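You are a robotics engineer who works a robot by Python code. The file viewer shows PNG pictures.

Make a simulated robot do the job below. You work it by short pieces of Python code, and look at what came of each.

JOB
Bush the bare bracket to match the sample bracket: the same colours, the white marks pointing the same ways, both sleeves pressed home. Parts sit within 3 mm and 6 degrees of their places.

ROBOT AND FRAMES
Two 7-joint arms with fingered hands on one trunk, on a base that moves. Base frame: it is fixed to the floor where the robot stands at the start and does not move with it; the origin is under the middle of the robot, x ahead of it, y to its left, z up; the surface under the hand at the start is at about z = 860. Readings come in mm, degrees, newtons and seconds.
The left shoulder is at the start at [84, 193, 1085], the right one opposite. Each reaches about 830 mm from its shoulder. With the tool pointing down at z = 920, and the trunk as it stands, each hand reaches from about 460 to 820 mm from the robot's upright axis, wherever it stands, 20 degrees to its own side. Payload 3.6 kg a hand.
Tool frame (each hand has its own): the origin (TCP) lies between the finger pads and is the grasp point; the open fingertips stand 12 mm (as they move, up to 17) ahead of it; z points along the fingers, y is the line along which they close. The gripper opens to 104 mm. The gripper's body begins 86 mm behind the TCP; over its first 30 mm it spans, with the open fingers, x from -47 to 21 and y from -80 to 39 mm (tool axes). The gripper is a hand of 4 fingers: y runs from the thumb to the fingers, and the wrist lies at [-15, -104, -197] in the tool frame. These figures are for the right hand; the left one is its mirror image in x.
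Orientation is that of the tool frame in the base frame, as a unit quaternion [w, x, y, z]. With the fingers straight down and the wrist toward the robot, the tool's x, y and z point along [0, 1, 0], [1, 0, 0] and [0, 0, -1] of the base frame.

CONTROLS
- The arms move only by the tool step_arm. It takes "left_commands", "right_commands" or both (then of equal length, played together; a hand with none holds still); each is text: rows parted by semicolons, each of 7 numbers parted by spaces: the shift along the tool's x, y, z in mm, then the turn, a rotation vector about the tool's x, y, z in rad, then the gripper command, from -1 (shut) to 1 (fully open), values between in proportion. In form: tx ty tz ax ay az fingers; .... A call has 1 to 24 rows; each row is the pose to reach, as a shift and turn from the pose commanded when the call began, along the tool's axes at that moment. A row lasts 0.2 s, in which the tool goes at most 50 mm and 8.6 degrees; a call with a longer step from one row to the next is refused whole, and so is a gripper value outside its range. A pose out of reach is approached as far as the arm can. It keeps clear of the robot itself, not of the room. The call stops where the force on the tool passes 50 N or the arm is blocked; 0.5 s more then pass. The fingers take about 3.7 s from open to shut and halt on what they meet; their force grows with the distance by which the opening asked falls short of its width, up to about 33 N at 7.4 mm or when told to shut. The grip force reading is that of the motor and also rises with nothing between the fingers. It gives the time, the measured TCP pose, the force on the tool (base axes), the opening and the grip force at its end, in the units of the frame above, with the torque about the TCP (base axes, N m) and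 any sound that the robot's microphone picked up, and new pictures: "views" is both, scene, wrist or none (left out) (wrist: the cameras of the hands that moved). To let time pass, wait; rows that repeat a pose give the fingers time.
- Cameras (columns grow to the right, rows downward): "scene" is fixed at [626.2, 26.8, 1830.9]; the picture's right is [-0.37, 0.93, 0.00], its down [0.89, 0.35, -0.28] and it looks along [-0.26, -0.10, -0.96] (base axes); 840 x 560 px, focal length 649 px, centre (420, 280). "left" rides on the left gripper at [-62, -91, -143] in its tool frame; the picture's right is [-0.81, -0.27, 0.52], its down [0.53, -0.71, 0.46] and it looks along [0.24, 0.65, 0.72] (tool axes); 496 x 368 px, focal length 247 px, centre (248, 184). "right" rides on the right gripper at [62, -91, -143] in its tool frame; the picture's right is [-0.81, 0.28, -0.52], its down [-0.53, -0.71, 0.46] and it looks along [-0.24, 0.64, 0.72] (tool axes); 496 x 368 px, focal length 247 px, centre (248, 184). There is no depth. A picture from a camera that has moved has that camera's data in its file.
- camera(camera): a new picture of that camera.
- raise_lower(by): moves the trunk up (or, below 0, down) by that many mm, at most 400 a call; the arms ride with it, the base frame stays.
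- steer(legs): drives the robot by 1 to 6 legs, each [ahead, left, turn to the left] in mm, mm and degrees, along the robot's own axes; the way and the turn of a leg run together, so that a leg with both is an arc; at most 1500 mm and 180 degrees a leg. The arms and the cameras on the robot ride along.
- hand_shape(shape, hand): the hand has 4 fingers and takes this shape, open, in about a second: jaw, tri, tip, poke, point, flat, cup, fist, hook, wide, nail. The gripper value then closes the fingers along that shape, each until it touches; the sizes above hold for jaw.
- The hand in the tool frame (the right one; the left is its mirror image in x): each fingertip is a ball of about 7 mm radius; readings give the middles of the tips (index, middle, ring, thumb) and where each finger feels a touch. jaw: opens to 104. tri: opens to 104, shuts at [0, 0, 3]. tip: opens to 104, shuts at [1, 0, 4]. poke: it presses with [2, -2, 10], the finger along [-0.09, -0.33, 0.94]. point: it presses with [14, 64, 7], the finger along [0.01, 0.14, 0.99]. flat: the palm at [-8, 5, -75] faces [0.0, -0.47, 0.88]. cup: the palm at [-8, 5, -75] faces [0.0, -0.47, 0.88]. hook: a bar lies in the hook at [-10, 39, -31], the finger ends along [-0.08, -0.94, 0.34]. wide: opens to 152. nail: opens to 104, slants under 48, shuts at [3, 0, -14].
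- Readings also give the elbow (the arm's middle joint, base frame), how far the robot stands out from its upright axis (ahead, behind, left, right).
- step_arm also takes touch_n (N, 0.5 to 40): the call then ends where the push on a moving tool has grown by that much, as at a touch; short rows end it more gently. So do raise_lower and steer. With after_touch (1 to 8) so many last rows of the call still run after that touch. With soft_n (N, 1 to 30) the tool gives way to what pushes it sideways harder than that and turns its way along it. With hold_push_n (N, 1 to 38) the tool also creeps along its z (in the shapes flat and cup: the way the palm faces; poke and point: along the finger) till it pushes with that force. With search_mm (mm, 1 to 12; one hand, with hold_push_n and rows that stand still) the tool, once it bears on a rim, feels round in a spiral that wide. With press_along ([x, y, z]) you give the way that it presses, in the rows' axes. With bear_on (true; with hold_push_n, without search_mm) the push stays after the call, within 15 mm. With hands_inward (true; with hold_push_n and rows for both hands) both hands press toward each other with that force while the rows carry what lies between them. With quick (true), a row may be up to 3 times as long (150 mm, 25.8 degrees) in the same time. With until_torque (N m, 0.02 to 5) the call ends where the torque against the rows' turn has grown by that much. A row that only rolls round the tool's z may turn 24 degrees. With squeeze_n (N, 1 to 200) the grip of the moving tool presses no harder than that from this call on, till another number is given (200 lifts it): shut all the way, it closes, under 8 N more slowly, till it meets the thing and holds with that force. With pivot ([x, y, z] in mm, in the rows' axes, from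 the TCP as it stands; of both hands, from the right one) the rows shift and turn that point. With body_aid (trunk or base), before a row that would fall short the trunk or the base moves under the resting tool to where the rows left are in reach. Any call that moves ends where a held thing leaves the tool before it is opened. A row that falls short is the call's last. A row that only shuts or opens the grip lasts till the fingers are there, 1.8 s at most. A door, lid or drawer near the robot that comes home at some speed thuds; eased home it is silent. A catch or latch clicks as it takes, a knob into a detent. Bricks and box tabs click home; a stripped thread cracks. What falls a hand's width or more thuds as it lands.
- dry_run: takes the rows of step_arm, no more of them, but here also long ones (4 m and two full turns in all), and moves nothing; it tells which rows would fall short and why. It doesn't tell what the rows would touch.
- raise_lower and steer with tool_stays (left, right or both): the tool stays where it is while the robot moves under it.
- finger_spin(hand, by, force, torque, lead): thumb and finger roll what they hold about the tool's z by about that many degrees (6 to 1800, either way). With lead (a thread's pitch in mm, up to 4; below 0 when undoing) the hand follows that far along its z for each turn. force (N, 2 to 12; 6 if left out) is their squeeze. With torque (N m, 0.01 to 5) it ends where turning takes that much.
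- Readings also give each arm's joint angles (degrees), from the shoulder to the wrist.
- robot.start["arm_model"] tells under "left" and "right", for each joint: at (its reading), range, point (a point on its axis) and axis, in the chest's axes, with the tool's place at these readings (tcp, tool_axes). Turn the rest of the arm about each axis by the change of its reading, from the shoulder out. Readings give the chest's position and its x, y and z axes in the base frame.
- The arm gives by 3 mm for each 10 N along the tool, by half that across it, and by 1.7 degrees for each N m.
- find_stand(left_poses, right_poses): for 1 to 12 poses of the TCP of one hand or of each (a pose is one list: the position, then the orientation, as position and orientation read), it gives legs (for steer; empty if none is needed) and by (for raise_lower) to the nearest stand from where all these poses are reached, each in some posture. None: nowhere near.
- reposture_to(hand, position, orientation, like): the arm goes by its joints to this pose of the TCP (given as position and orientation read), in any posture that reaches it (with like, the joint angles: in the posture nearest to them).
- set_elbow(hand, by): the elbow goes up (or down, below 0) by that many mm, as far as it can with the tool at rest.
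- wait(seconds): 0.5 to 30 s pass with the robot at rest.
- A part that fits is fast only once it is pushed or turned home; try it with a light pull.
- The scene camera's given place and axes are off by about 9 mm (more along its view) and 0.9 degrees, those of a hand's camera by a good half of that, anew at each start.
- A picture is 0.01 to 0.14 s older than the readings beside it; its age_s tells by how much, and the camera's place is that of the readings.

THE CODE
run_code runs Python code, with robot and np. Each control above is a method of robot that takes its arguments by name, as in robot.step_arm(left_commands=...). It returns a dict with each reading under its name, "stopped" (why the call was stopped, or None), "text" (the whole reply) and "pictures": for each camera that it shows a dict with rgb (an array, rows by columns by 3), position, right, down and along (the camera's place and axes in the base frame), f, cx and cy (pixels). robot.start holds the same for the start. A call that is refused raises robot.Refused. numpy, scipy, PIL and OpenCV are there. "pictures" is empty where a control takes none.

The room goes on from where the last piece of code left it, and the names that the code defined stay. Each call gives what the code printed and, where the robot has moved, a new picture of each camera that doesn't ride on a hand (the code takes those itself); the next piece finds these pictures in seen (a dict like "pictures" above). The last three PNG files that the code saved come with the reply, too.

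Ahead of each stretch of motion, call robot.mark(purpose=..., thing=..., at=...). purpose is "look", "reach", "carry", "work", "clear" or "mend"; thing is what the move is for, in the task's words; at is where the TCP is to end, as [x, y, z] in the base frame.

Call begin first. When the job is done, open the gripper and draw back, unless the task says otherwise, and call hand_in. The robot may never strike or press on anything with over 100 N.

Request:
begin()

```text
The code runs in /workdir/runs/start0.
time: 0.0
left_position: [509.2, 43.2, 1133.4]
left_orientation: [0.0, 0.707, 0.708, 0.0]
left_contact_force: [-0.2, -1.0, 0.2]
left_wrist_torque: [-0.04, 0.01, -0.02]
left_finger_gap: 103.9
left_finger_force: 0.0
left_shape: jaw
left_fingertips: [[-5.7, 58.2, 3.1], [11.0, 58.5, 4.1], [27.5, 60.7, 0.6], [-0.8, -59.6, 2.3]]
left_joint angles: [135.6, 22.9, -57.0, 101.3, 70.0, -115.2, 67.2]
left_elbow: [372.0, 292.4, 1163.8]
right_position: [400.8, -271.3, 1128.0]
right_orientation: [0.001, 0.707, 0.707, 0.0]
right_contact_force: [0.1, -0.3, -0.8]
right_wrist_torque: [-0.01, 0.01, -0.01]
right_finger_gap: 104.0
right_finger_force: 0.1
right_shape: jaw
right_fingertips: [[6.3, 57.7, 2.9], [-11.0, 59.2, 3.8], [-28.3, 58.8, -0.5], [0.4, -58.4, 1.6]]
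right_joint angles: [48.7, 123.5, 19.4, 124.0, -66.4, 68.6, -138.4]
right_elbow: [63.0, -443.0, 1267.7]
trunk travel left (down, up): [-315.0, 221.0]
robot x, y, heading: [-0.2, -0.1, -0.1]
stands out: [585.0, 281.0, 363.0, 526.0]
chest position: [67.4, -1.5, 1095.5]
chest axes: [[0.8341, 0.0, -0.5516], [0.0, 1.0, 0.0], [0.5516, 0.0, 0.8341]]
at 0 s; pictures: scene
```

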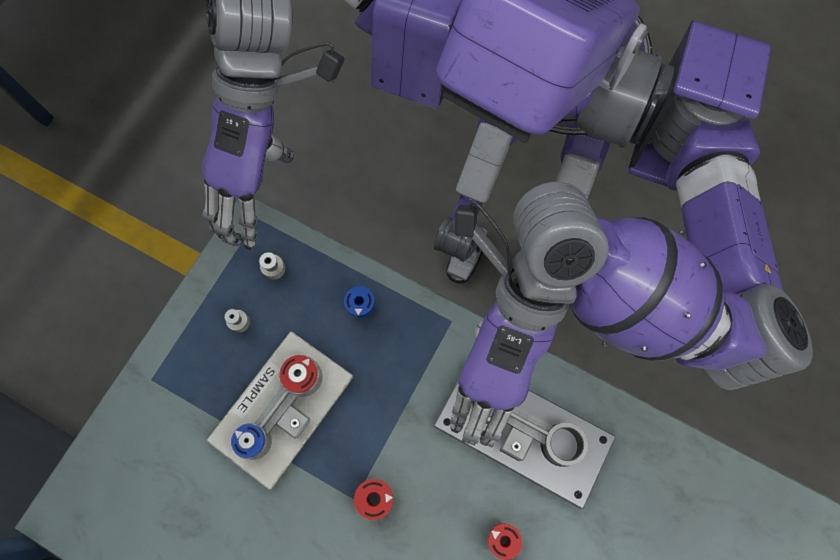

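```python
from PIL import Image
import json
s=robot.start
print(s.keys())
print(s['arm_model'])
def save(p,name,box=None,k=1):
    im=Image.fromarray(np.asarray(p['rgb']).astype(np.uint8))
    if box: im=im.crop(box)
    if k!=1: im=im.resize((int(im.width*k),int(im.height*k)),Image.LANCZOS)
    im.save(name)
P0=s['pictures']['scene']
print({k:v for k,v in P0.items() if k!='rgb'})
L0=robot.camera(camera='left')['pictures']['left']
R0=robot.camera(camera='right')['pictures']['right']
for p in (L0,R0): print({k:v for k,v in p.items() if k!='rgb'})
save(P0,'a.png',(140,220,660,560),3)
save(L0,'l.png',k=2);save(R0,'r.png',k=2)
```

```text
dict_keys(['stopped', 'text', 'time', 'left_position', 'left_orientation', 'left_contact_force', 'left_wrist_torque', 'left_finger_gap', 'left_finger_force', 'left_shape', 'left_fingertips', 'left_joint angles', 'left_elbow', 'right_position', 'right_orientation', 'right_contact_force', 'right_wrist_torque', 'right_finger_gap', 'right_finger_force', 'right_shape', 'right_fingertips', 'right_joint angles', 'right_elbow', 'trunk travel left (down, up)', 'robot x, y, heading', 'stands out', 'chest position', 'chest axes', 'pictures', 'arm_model'])
{'left': {'at': [135.56, 22.91, -57.04, 101.34, 70.01, -115.17, 67.21], 'range': [[-66.0, 170.0], [-23.0, 147.0], [-147.0, 147.0], [2.0, 144.0], [-164.0, 164.0], [-115.0, 115.0], [-172.0, 172.0]], 'point': [[20.0, 124.6, 0.0], [20.0, 192.6, 0.0], [80.4, 229.0, 61.6], [216.5, 291.5, 223.1], [207.9, 221.4, 289.0], [152.4, 58.0, 381.6], [204.2, 57.9, 363.2]], 'axis': [[0.0, -1.0, 0.0], [-0.714, 0.0, 0.7001], [-0.6449, -0.3893, -0.6577], [0.7474, -0.5012, -0.4361], [0.2835, 0.8343, -0.4728], [-0.3091, -0.3872, -0.8686], [-0.9422, 0.0004, 0.3351]], 'slides': [False, False, False, False, False, False, False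], 'tcp': [348.2, 42.9, 274.5], 'tool_axes': [[0.0004, 1.0, -0.0001], [0.8347, -0.0003, 0.5508], [0.5508, -0.0003, -0.8347]]}, 'right': {'at': [48.7, 123.52, 19.38, 123.99, -66.36, 68.63, -138.45], 'range': [[-66.0, 170.0], [-23.0, 147.0], [-147.0, 147.0], [2.0, 144.0], [-164.0, 164.0], [-115.0, 115.0], [-172.0, 172.0]], 'point': [[20.0, -124.6, 0.0], [20.0, -192.6, 0.0], [-18.8, -270.6, 34.1], [-97.4, -447.4, 139.7], [-47.6, -407.6, 212.4], [65.2, -286.6, 317.2], [117.1, -286.5, 298.8]], 'axis': [[0.0, -1.0, 0.0], [-0.66, 0.0, -0.7513], [-0.4149, -0.8337, 0.3645], [-0.8098, 0.521, 0.2697], [0.5758, 0.618, 0.5352], [-0.222, 0.7483, -0.6251], [0.9426, 0.0007, -0.334]], 'slides': [False, False, False, False, False, False, False], 'tcp': [261.1, -271.4, 210.3], 'tool_axes': [[-0.0007, 1.0, 0.0001], [0.834, 0.0005, 0.5518], [0.5518, 0.0004, -0.834]]}}
{'position': array([ 626.2,   26.8, 1830.9]), 'right': array([-0.3655,  0.9308,  0.    ]), 'down': array([ 0.8933,  0.3508, -0.281 ]), 'along': array([-0.2615, -0.1027, -0.9597]), 'f': 649.1, 'cx': 420.0, 'cy': 280.0, 'age_s': 0.11}
{'position': array([ 418.7,  -20.2, 1275.4]), 'right': array([-0.2762, -0.8103, -0.5169]), 'down': array([-0.7143,  0.5329, -0.4536]), 'along': array([ 0.643 ,  0.2438, -0.726 ]), 'f': 246.8, 'cx': 248.0, 'cy': 184.0, 'age_s': 0.041}
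{'position': array([ 310.2, -209.4, 1270.7]), 'right': array([ 0.2763, -0.8103,  0.5168]), 'down': array([-0.7119, -0.5338, -0.4563]), 'along': array([ 0.6456, -0.2419, -0.7244]), 'f': 246.8, 'cx': 248.0, 'cy': 184.0, 'age_s': 0.026}
at 0 s; pictures: a.png, l.png, r.png
```

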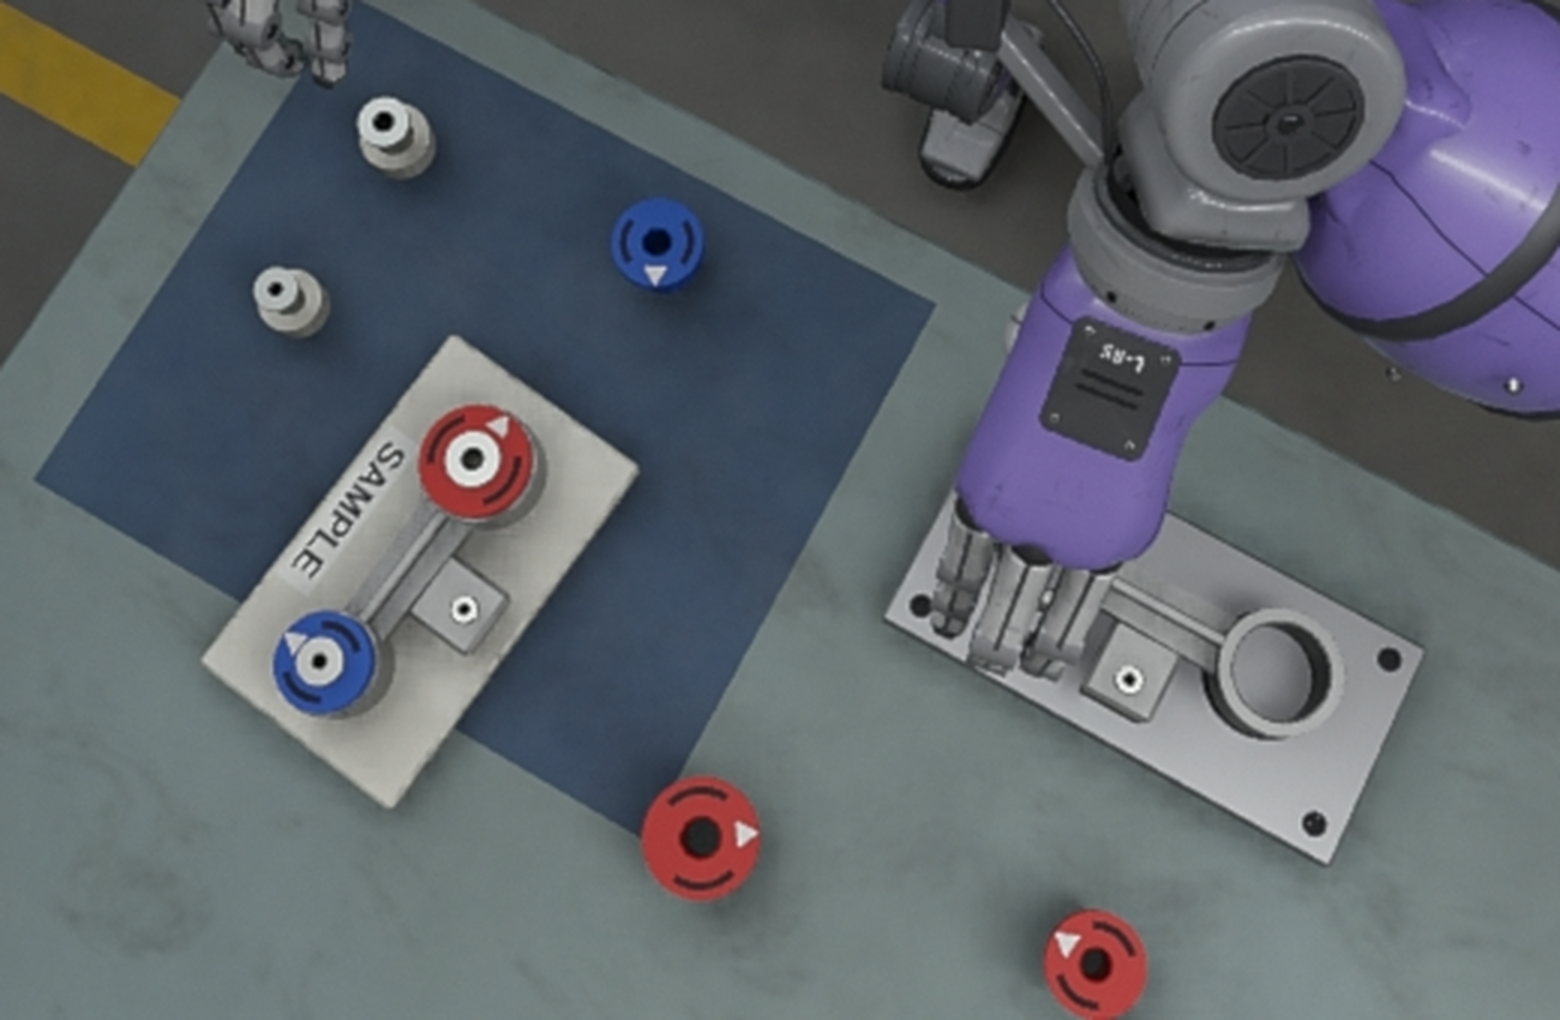

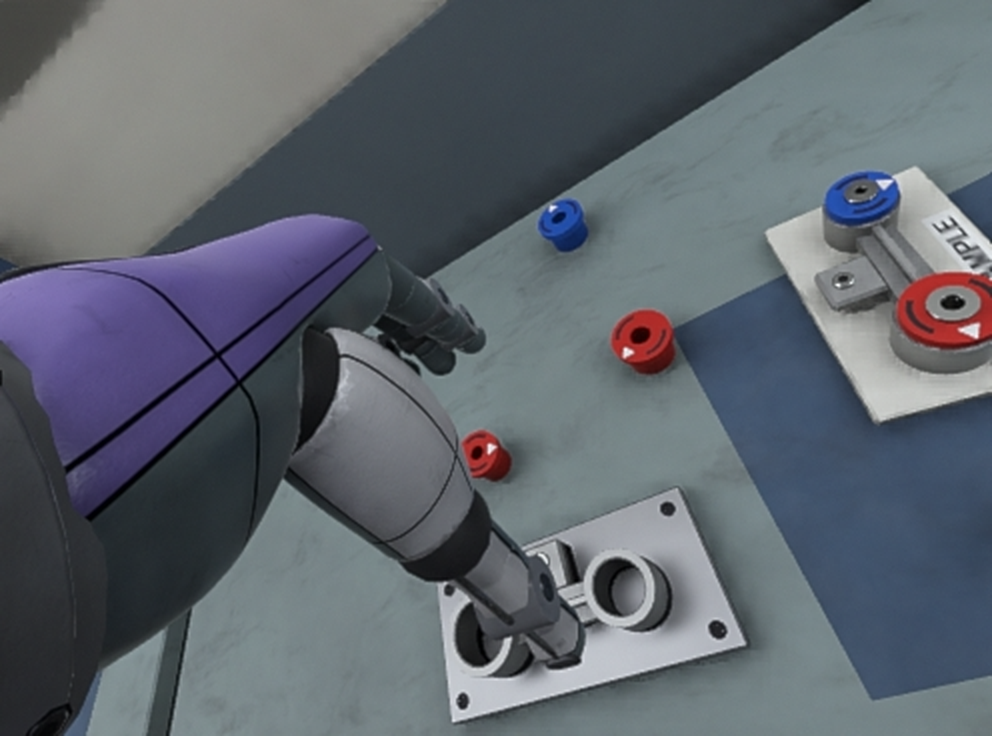

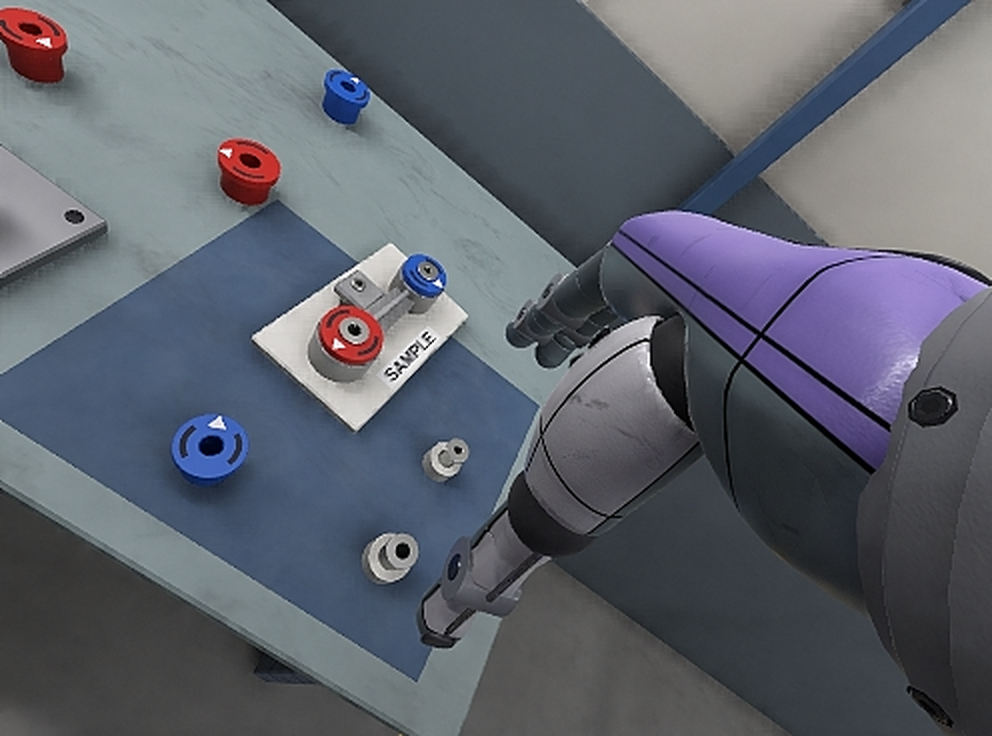

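```python
save(P0,'a.png',(200,320,370,500),7)
save(L0,'l.png',(210,70,496,368),4.5)
save(R0,'r.png',(70,20,270,310),5)
```

```text
at 0 s; pictures: a.png, l.png, r.png
```

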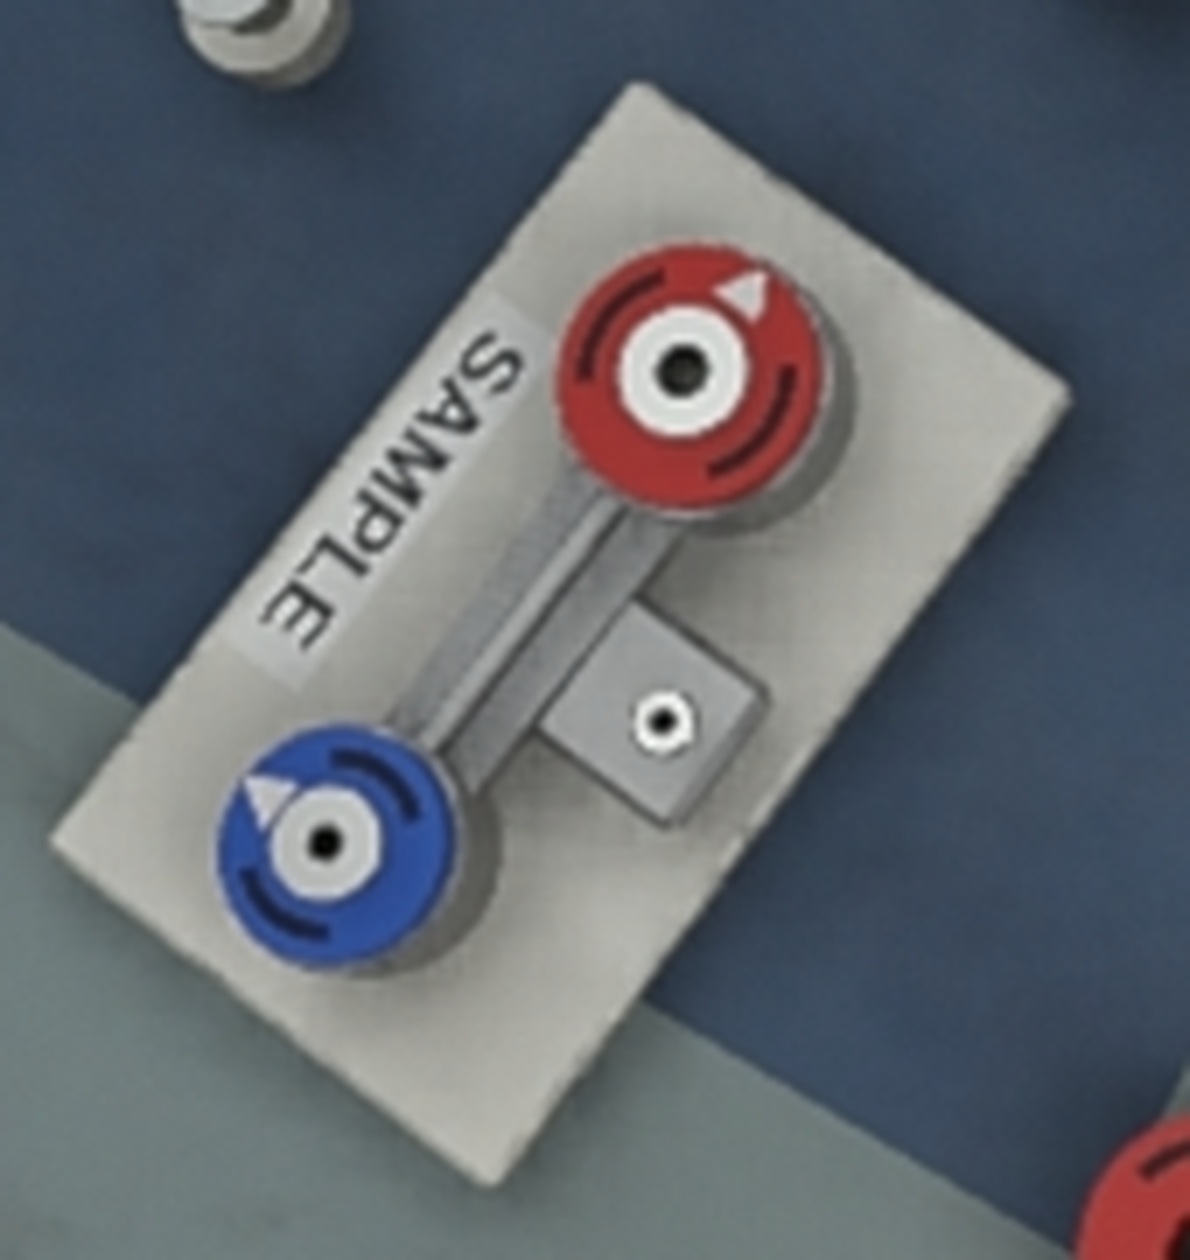

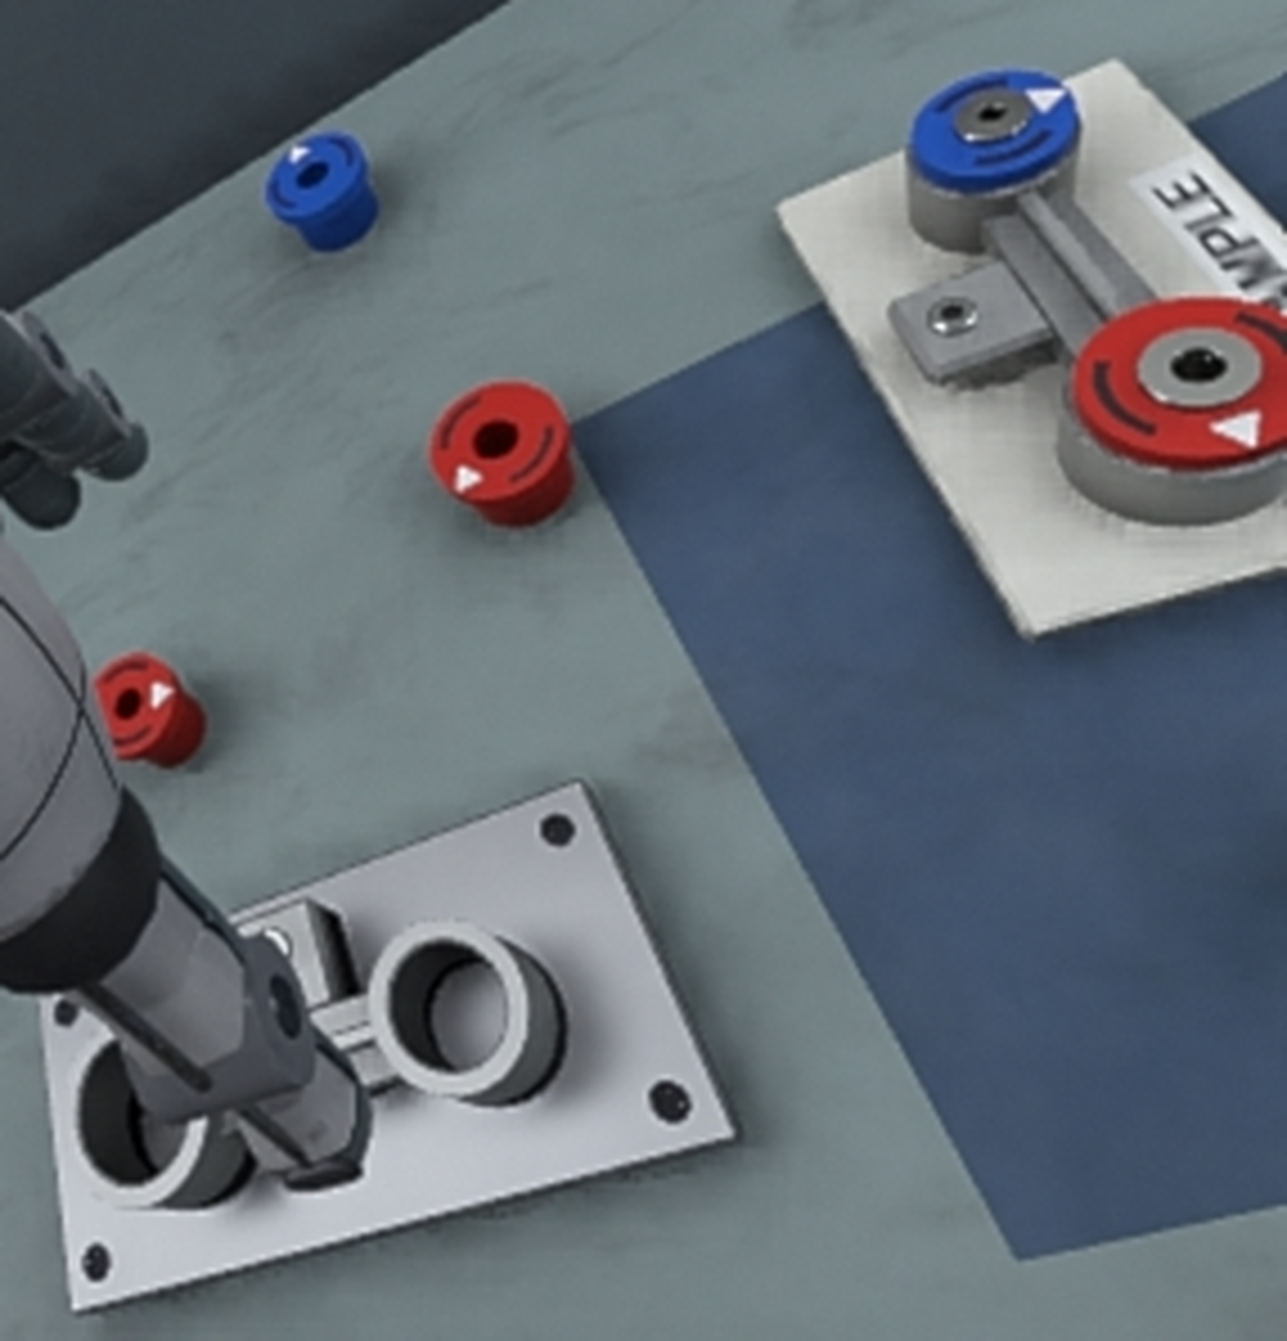

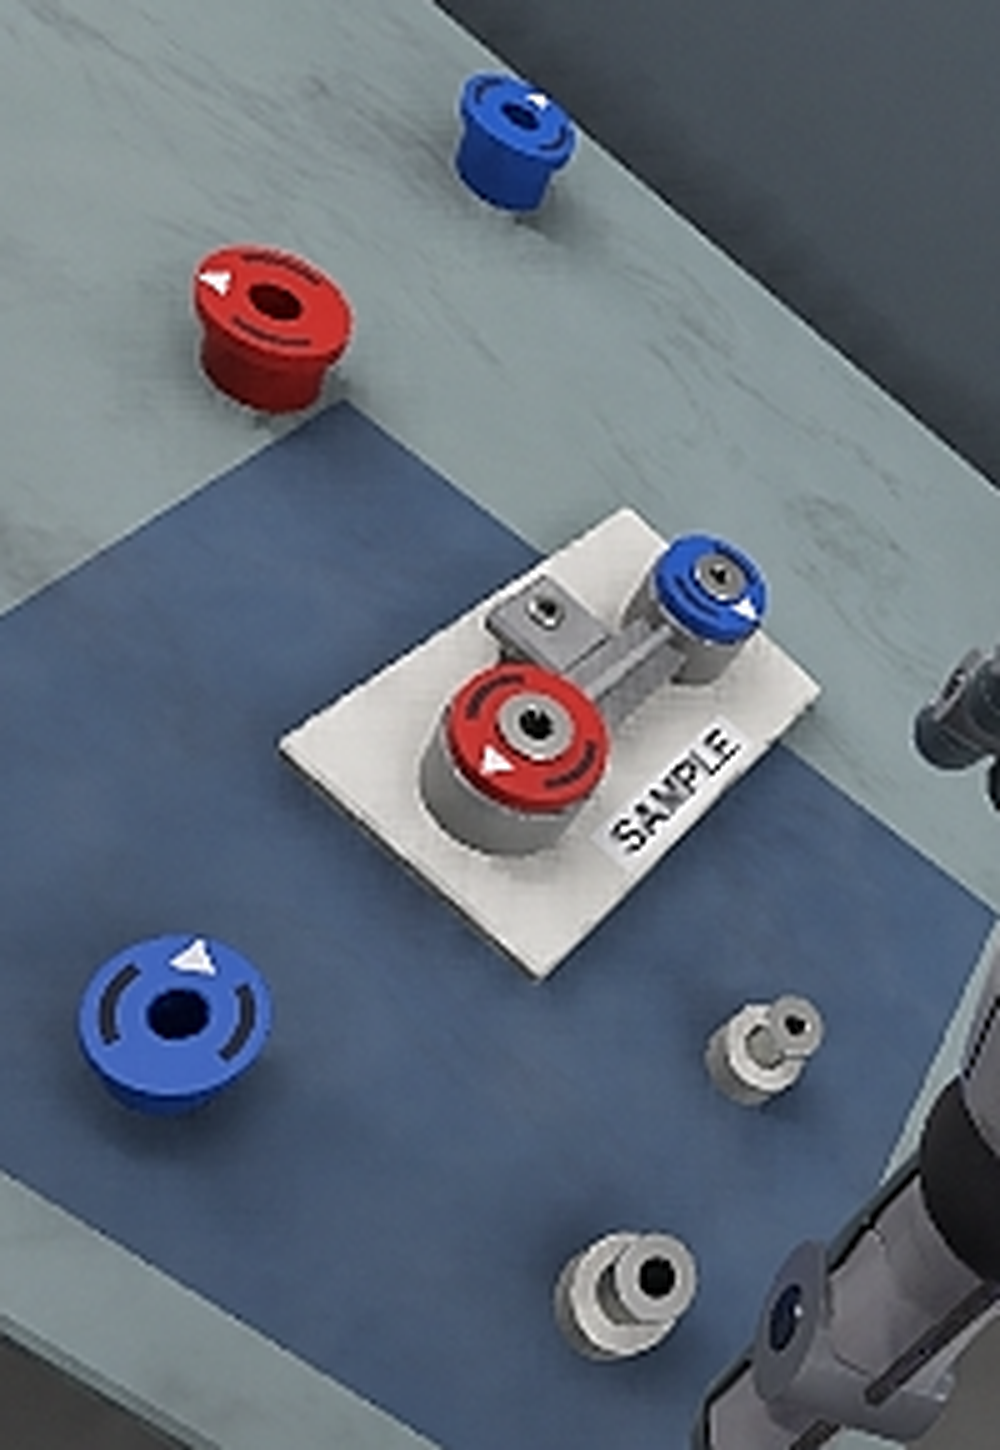

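```python
from scipy.spatial.transform import Rotation as Rot
from scipy.optimize import least_squares
import cv2
np.set_printoptions(precision=2,suppress=True,linewidth=160)
def camR(p): 
    M=np.stack([p['right'],p['down'],p['along']],1).astype(float)
    u,_,vt=np.linalg.svd(M); return u@vt
def ray(p,uv):
    d=camR(p)@np.array([(uv[0]-p['cx'])/p['f'],(uv[1]-p['cy'])/p['f'],1.0]); return np.array(p['position'],float),d/np.linalg.norm(d)
def onz(p,uv,z):
    o,d=ray(p,uv); return o+d*(z-o[2])/d[2]
def proj(p,X):
    c=(np.asarray(X,float)-p['position'])@camR(p)
    return np.stack([p['cx']+p['f']*c[...,0]/c[...,2],p['cy']+p['f']*c[...,1]/c[...,2]],-1)
def tri(obs):
    A=np.zeros((3,3));b=np.zeros(3)
    for p,uv in obs:
        o,d=ray(p,uv);M=np.eye(3)-np.outer(d,d);A+=M;b+=M@o
    X=np.linalg.solve(A,b); return X,[np.round(proj(p,X)-uv,1) for p,uv in obs]
a3=lambda x,y:(140+x/3,220+y/3)
a7=lambda x,y:(200+x/7,320+y/7)
l45=lambda x,y:(210+x/4.5,70+y/4.5)
r5=lambda x,y:(70+x/5,20+y/5)
r2=lambda x,y:(x/2,y/2)
pts={
'sred':dict(S=a7(682,371),L=l45(1198,365),R=r5(535,724)),
'sblue':dict(S=a7(325,843),L=l45(991,114),R=r5(718,576)),
'sbolt':dict(S=a7(662,721),L=l45(952,313),R=r5(545,608)),
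'bigred':dict(S=a3(701,837),L=l45(495,438),R=r5(275,301)),
'smallred':dict(S=a3(1095,964),L=l45(127,703),R=r2(31,29)),
'bluenear':dict(S=a3(657,241),R=r5(178,1015)),
'bluefar':dict(L=l45(312,176),R=r5(519,116)),
'slbig':dict(S=a3(383,121),R=r5(657,1277)),
'slsmall':dict(S=a3(275,289),R=r5(796,1025)),
'sc1':dict(S=a7(1073,393),L=l45(1030,633),R=r5(280,742)),
'sc2':dict(S=a7(487,1190),L=l45(777,207),R=r5(626,508)),
'sc3':dict(S=a7(49,840),L=l45(1115,59),R=r5(820,688)),
'sc4':dict(S=a7(638,79),R=r5(540,976)),
'mat1':dict(S=a3(936,304),L=l45(1018,1260)),
'mat2':dict(S=a3(35,480),R=r2(536,405)),
'screw1':dict(S=a3(920,605),L=l45(557,829),R=r2(74,216)),
'screw2':dict(S=a3(1388,659),L=l45(96,1262)),
'screw3':dict(S=a3(1314,823),L=l45(66,1012)),
'pc1':dict(S=a3(885,616),L=l45(582,780),R=r2(106,225)),
'pc2':dict(S=a3(1424,651),L=l45(74,1309)),
}
C={'S':P0,'L':L0,'R':R0}
for n,o in pts.items():
    print(n,*tri([(C[k],np.array(v)) for k,v in o.items()]))
```

```text
sred [ 567.   -190.91  924.02] [array([-6.8, -3.3]), array([-5.3,  2.9]), array([-2.7, -1.4])]
sblue [ 675.67 -216.29  925.41] [array([-6.4, -3.3]), array([-3.7,  2.8]), array([-2. , -1.3])]
sbolt [ 631.42 -169.74  902.84] [array([-6.5, -2.8]), array([-3.8,  2.8]), array([-2. , -1.2])]
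bigred [686.11 -26.58 902.5 ] [array([-6.4, -1.1]), array([-2.6,  2.5]), array([-1.4, -0.8])]
smallred [673.05 161.1  897.59] [array([-4.5,  0.8]), array([-1.4,  2. ]), array([-1.1, -0.5])]
bluenear [ 436.3  -153.84  889.97] [array([-5. ,  0.6]), array([-6.2, -0. ])]
bluefar [876.57 -31.17 910.36] [array([0.2, 0.7]), array([ 0.5, -0.4])]
slbig [ 429.47 -305.21  906.64] [array([-5.9, -2. ]), array([-6. , -1.6])]
slsmall [ 526.59 -316.42  908.19] [array([-5.7, -2.1]), array([-4.7, -1.5])]
sc1 [ 539.36 -124.45  874.32] [array([-7.3, -2.4]), array([-5.1,  2.2]), array([-3.3, -0.8])]
sc2 [ 728.03 -169.14  877.95] [array([-6.5, -2.7]), array([-3. ,  2.3]), array([-1.7, -0.9])]
sc3 [ 697.78 -279.85  883.49] [array([-6.4, -3.3]), array([-2.9,  2.4]), array([-2.2, -1.4])]
sc4 [ 512.47 -235.56  870.94] [array([-5.6, -0.8]), array([-4.9, -0.9])]
mat1 [403.18 -16.4  847.12] [array([-5.4, -1.3]), array([-6.3,  3.6])]
mat2 [ 651.92 -396.03  869.96] [array([-4.4, -2.1]), array([-2.9, -1.1])]
screw1 [552.01  30.43 873.02] [array([-5.6, -0.5]), array([-3.5,  2.1]), array([-1.8,  0.1])]
screw2 [491.82 256.96 858.69] [array([-1.7,  1. ]), array([-0.7,  1.9])]
screw3 [578.04 243.35 866.22] [array([-2.7,  1. ]), array([-1.2,  2.1])]
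pc1 [563.44  15.23 868.58] [array([-6.6, -0.3]), array([-3.3,  2.9]), array([-2.1, -0.4])]
pc2 [481.35 273.15 854.86] [array([-1.7,  1.1]), array([-0.7,  2. ])]
at 0 s; pictures: none, as the robot has not moved
```

```python
def avgpic(cam,n=6):
    ps=[robot.camera(camera=cam)['pictures'][cam] for _ in range(n)]
    p=dict(ps[-1]); p['rgb']=np.mean([np.asarray(q['rgb'],float) for q in ps],0); return p
import time
t=time.time()
P0=avgpic('scene');L0=avgpic('left');R0=avgpic('right')
print(time.time()-t)
r=robot.camera(camera='left'); print(r['text'])
save(P0,'a.png',(420,370,630,560),6)
save(P0,'b.png',(210,235,390,345),7)
save(R0,'r.png',(170,205,250,305),12)
```

```text
5.676690340042114
taken
at 0 s; pictures: a.png, b.png, r.png
```

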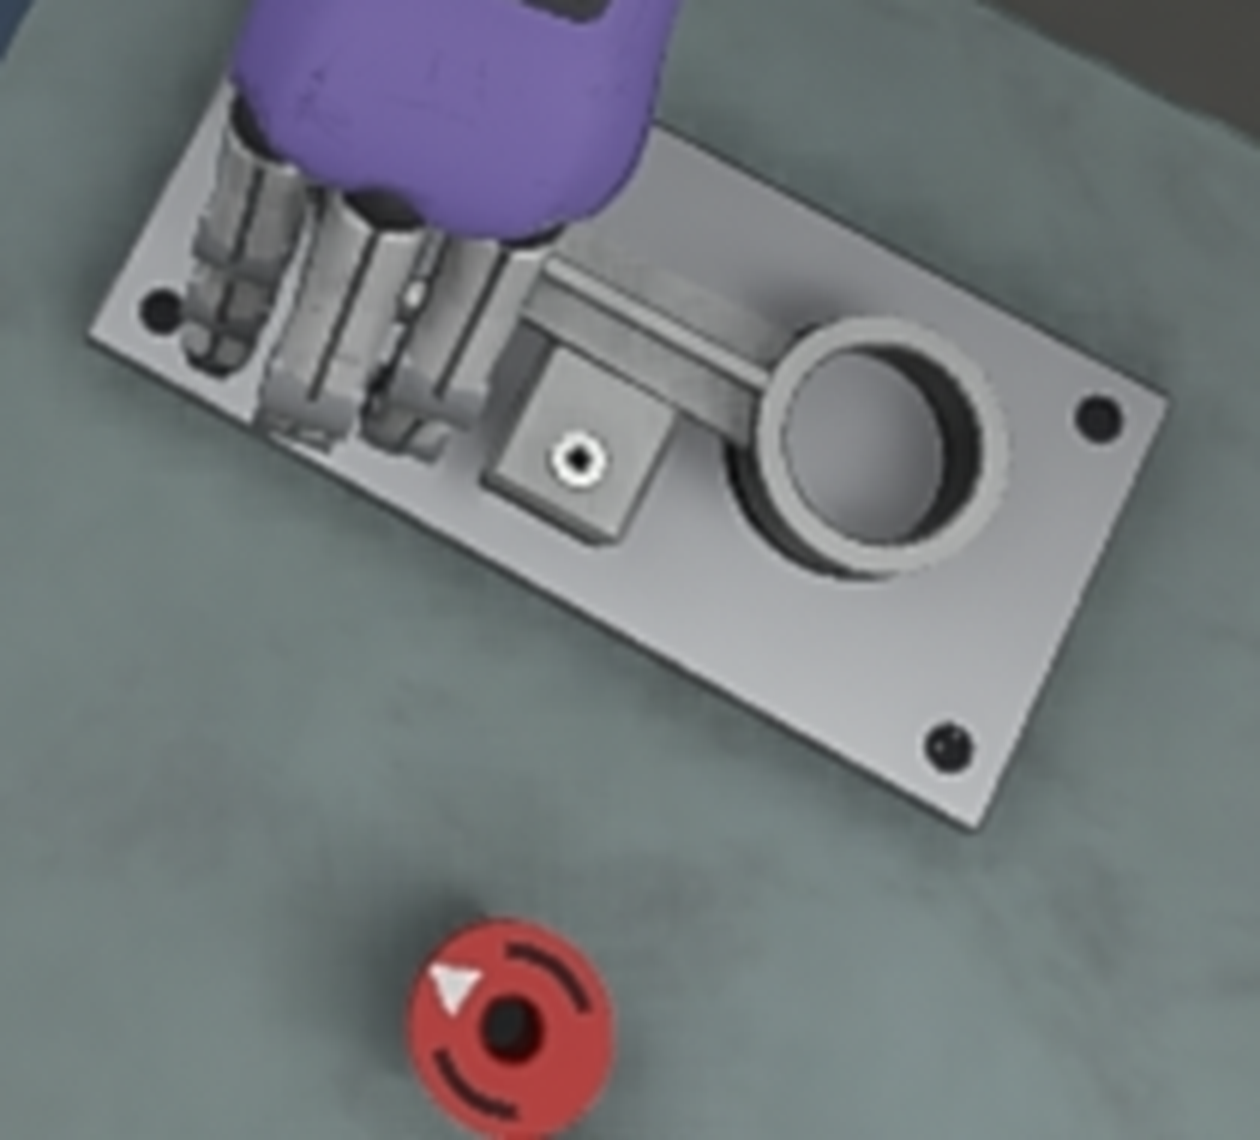

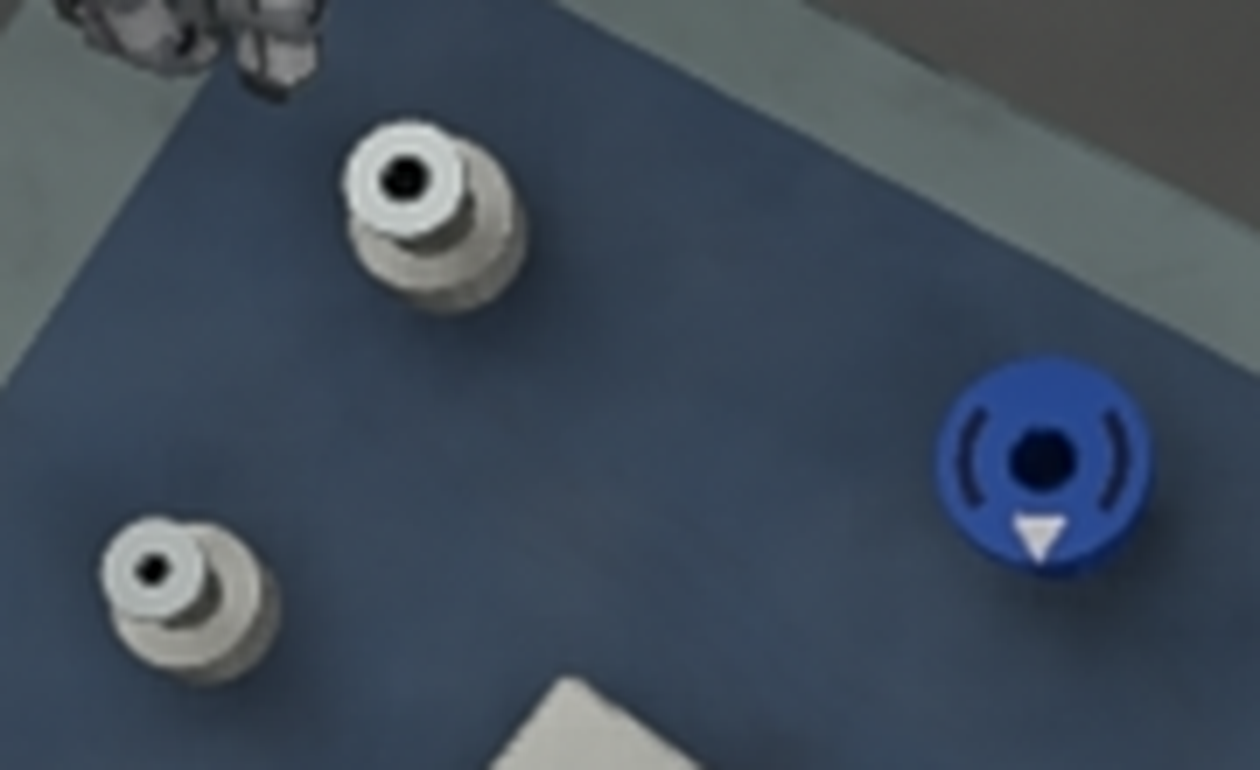

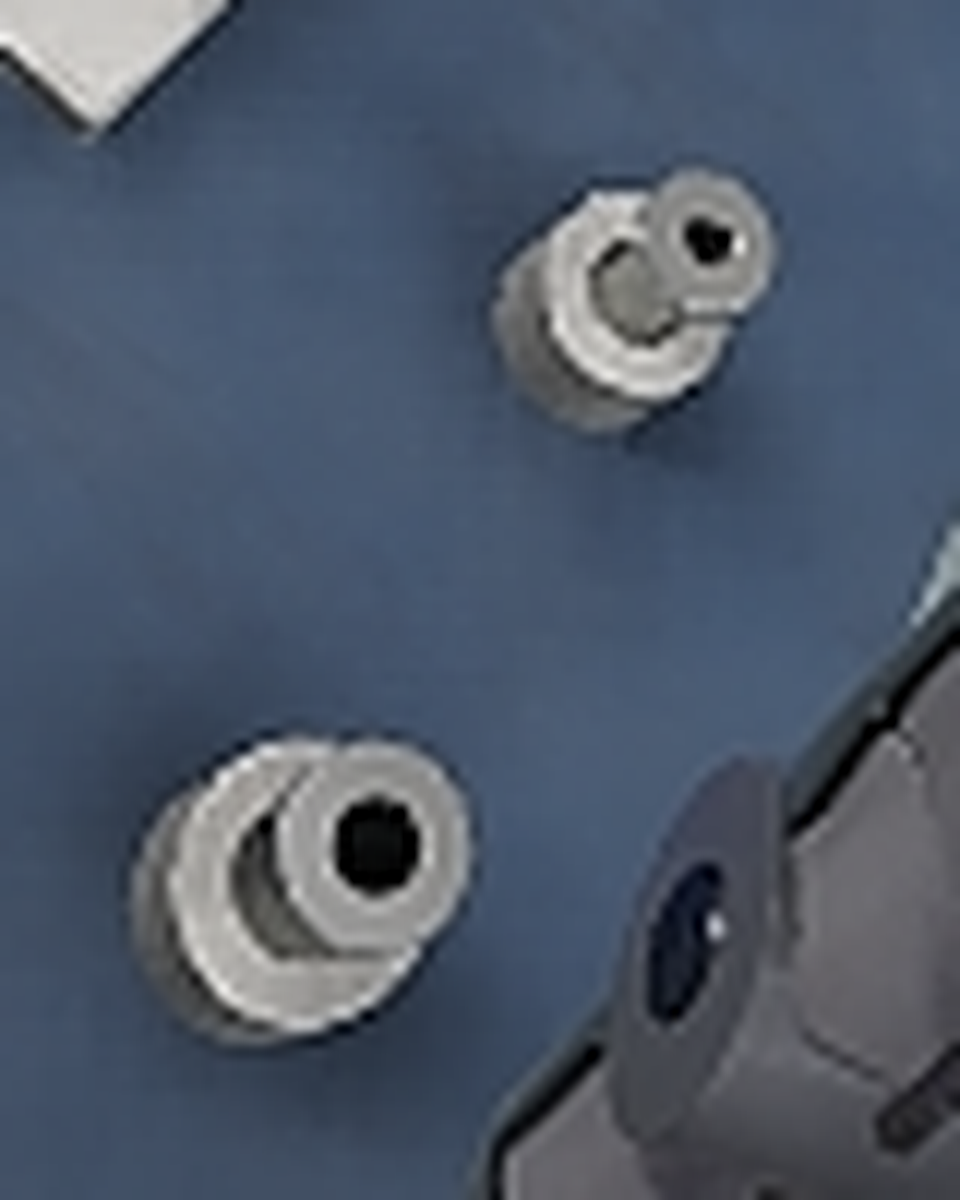

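```python
def adj(p,d):
    q=dict(p);R=camR(p)
    q['position']=np.array(p['position'],float)+R@d[:3]
    R2=R@Rot.from_rotvec(np.radians(d[3:6])).as_matrix()
    q['right'],q['down'],q['along']=R2[:,0],R2[:,1],R2[:,2]
    return q
def projk(p,X,k,fs=0):
    c=(np.asarray(X,float)-p['position'])@camR(p)
    x=c[...,0]/c[...,2];y=c[...,1]/c[...,2];s=(1+k*(x*x+y*y))*(1+fs)
    return np.stack([p['cx']+p['f']*x*s,p['cy']+p['f']*y*s],-1)
names=list(pts)
X0=np.array([tri([(C[k],np.array(v)) for k,v in pts[n].items()])[0] for n in names])
def run(ks):
    def res(x):
        ds=x[:21].reshape(3,7);X=dict(zip(names,x[21:].reshape(-1,3)))
        r=[]
        cams={k:adj(C[k],ds[i]) for i,k in enumerate('SLR')}
        for n in names:
            for k,uv in pts[n].items(): r+=list((projk(cams[k],X[n],ds['SLR'.index(k)][6])-uv)/0.4)
        for i,(a,b) in enumerate([(6,.55),(3.2,.32),(3.2,.32)]):
            r+=list(ds[i][:3]/a)+list(ds[i][3:6]/b)+[ds[i][6]/ks]
        for g in (['sc1','sc2','sc3','sc4'],['mat1','mat2'],['screw1','screw2','screw3'],['pc1','pc2'],['sred','sblue'],['smallred','bluenear'],['bigred','bluefar']):
            z=np.array([X[n][2] for n in g]); r+=list((z-z.mean())/0.5)
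        r.append((X['mat1'][2]-861)/5)
        return np.array(r)
    o=least_squares(res,np.r_[np.zeros(21),X0.ravel()])
    print('cost',o.cost*2,len(o.fun)-len(o.x));print(np.round(o.x[:21].reshape(3,7),3), o.x[[6,13,20]]*100)
    for n,X in zip(names,o.x[21:].reshape(-1,3)): print(n,X)
    return o
o1=run(1e-4);o2=run(0.1)
```

```text
cost 29.210937353910857 58
[[-4.14 -3.25 -2.76  0.26 -0.68 -0.42 -0.  ]
 [-0.12  1.26  2.89 -0.17  0.17 -0.18 -0.  ]
 [-0.05  0.58 -0.58 -0.2  -0.01  0.23 -0.  ]] [-0. -0. -0.]
sred [ 567.69 -196.8   921.25]
sblue [ 677.97 -222.38  921.26]
sbolt [ 632.07 -175.2   900.62]
bigred [683.52 -31.68 904.56]
smallred [667.07 152.01 904.22]
bluenear [ 434.43 -162.06  903.91]
bluefar [881.22 -30.63 904.51]
slbig [ 429.48 -314.77  905.92]
slsmall [ 527.58 -326.13  906.19]
sc1 [ 538.21 -129.71  875.78]
sc2 [ 729.06 -174.3   875.65]
sc3 [ 701.91 -287.61  876.05]
sc4 [ 511.43 -243.47  875.75]
mat1 [404.5  -24.52 864.56]
mat2 [ 655.64 -408.21  864.54]
screw1 [548.31  23.23 881.44]
screw2 [488.51 237.85 881.29]
screw3 [572.27 228.35 881.31]
pc1 [559.81   8.41 876.57]
pc2 [478.43 253.58 876.7 ]
cost 28.874462939644168 58
[[-4.42 -3.64 -2.66  0.22 -0.67 -0.45 -0.01]
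 [-0.19  1.06  2.62 -0.16  0.13 -0.19  0.  ]
 [-0.28  0.46 -0.48 -0.19  0.05  0.23 -0.  ]] [-0.97  0.02 -0.14]
sred [ 568.1  -196.91  921.13]
sblue [ 678.62 -222.55  921.11]
sbolt [ 632.58 -175.3   900.48]
bigred [684.12 -31.61 904.37]
smallred [667.64 152.49 904.07]
bluenear [ 434.73 -162.11  903.78]
bluefar [882.33 -30.51 904.3 ]
slbig [ 429.85 -314.97  905.61]
slsmall [ 528.06 -326.38  905.95]
sc1 [ 538.61 -129.78  875.53]
sc2 [ 729.9  -174.43  875.36]
sc3 [ 702.76 -287.93  875.74]
sc4 [ 511.85 -243.6   875.49]
mat1 [404.7  -24.53 864.12]
mat2 [ 656.58 -408.84  864.09]
screw1 [548.63  23.32 881.32]
screw2 [488.75 238.28 881.15]
screw3 [572.67 228.87 881.16]
pc1 [560.15   8.48 876.46]
pc2 [478.66 254.04 876.56]
at 0 s; pictures: none, as the robot has not moved
```

```python
D={k:o1.x[:21].reshape(3,7)[i][:6] for i,k in enumerate('SLR')}
XS=dict(zip(names,o1.x[21:].reshape(-1,3)))
def rect(p,c,z,half=35,s=8):
    # top view: image up = +x, image left = +y
    g=(np.arange(int(2*half*s))+.5)/s-half
    V,U=np.meshgrid(g,g,indexing='ij')
    X=np.stack([c[0]-V,c[1]-U,np.full_like(U,z)],-1)
    uv=(proj(p,X)-0.5).astype(np.float32)
    return np.clip(cv2.remap(np.asarray(p['rgb'],np.float32),uv[...,0],uv[...,1],cv2.INTER_CUBIC),0,255)
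def tile(ims,name,n=4):
    ims=list(ims)
    while len(ims)%n: ims.append(np.zeros_like(ims[0]))
    Image.fromarray(np.vstack([np.hstack(ims[i:i+n]) for i in range(0,len(ims),n)]).astype(np.uint8)).save(name)
def cross(im):
    im=im.copy();h=im.shape[0]//2;im[h,:]=(0,255,0);im[:,h]=(0,255,0);return im
S_,L_,R_=[adj(C[k],D[k]) for k in 'SLR']
ims=[]
for p in (S_,L_,R_):
    for n,dz in (('sred',-3),('sblue',-3),('bigred',0),('bluenear',0)):
        ims.append(cross(rect(p,XS[n],XS[n][2]+dz,35,5)))
tile(ims,'a.png')
a6=lambda x,y:(420+x/6,370+y/6)
print('bigeye',tri([(S_,np.array(a6(882,445))),(L_,np.array(l45(138,1122)))]))
print('bolt',tri([(S_,np.array(a6(578,458))),(L_,np.array(l45(272,945)))]))
for z in (908,912,916): print(z,onz(S_,a6(882,445),z),onz(L_,l45(448,1009),z))
tile([cross(rect(S_,(520,130),912,130,3)),cross(rect(L_,(520,130),912,130,3))],'b.png',2)
tile([cross(rect(S_,(620,-210),918,130,3)),cross(rect(R_,(620,-210),918,130,3))],'c.png',2)
```

```text
bigeye (array([516.16, 188.28, 913.26]), [array([ 1.1, -0.5]), array([ 0.5, -1.2])])
bolt (array([546.42, 123.23, 913.42]), [array([-0.3,  0.1]), array([-0.1,  0.2])])
908 [516.8 188.  908. ] [506.15  76.62 908.  ]
912 [517.27 187.28 912.  ] [505.21  75.58 912.  ]
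916 [517.74 186.57 916.  ] [504.26  74.53 916.  ]
at 0 s; pictures: a.png, b.png, c.png
```

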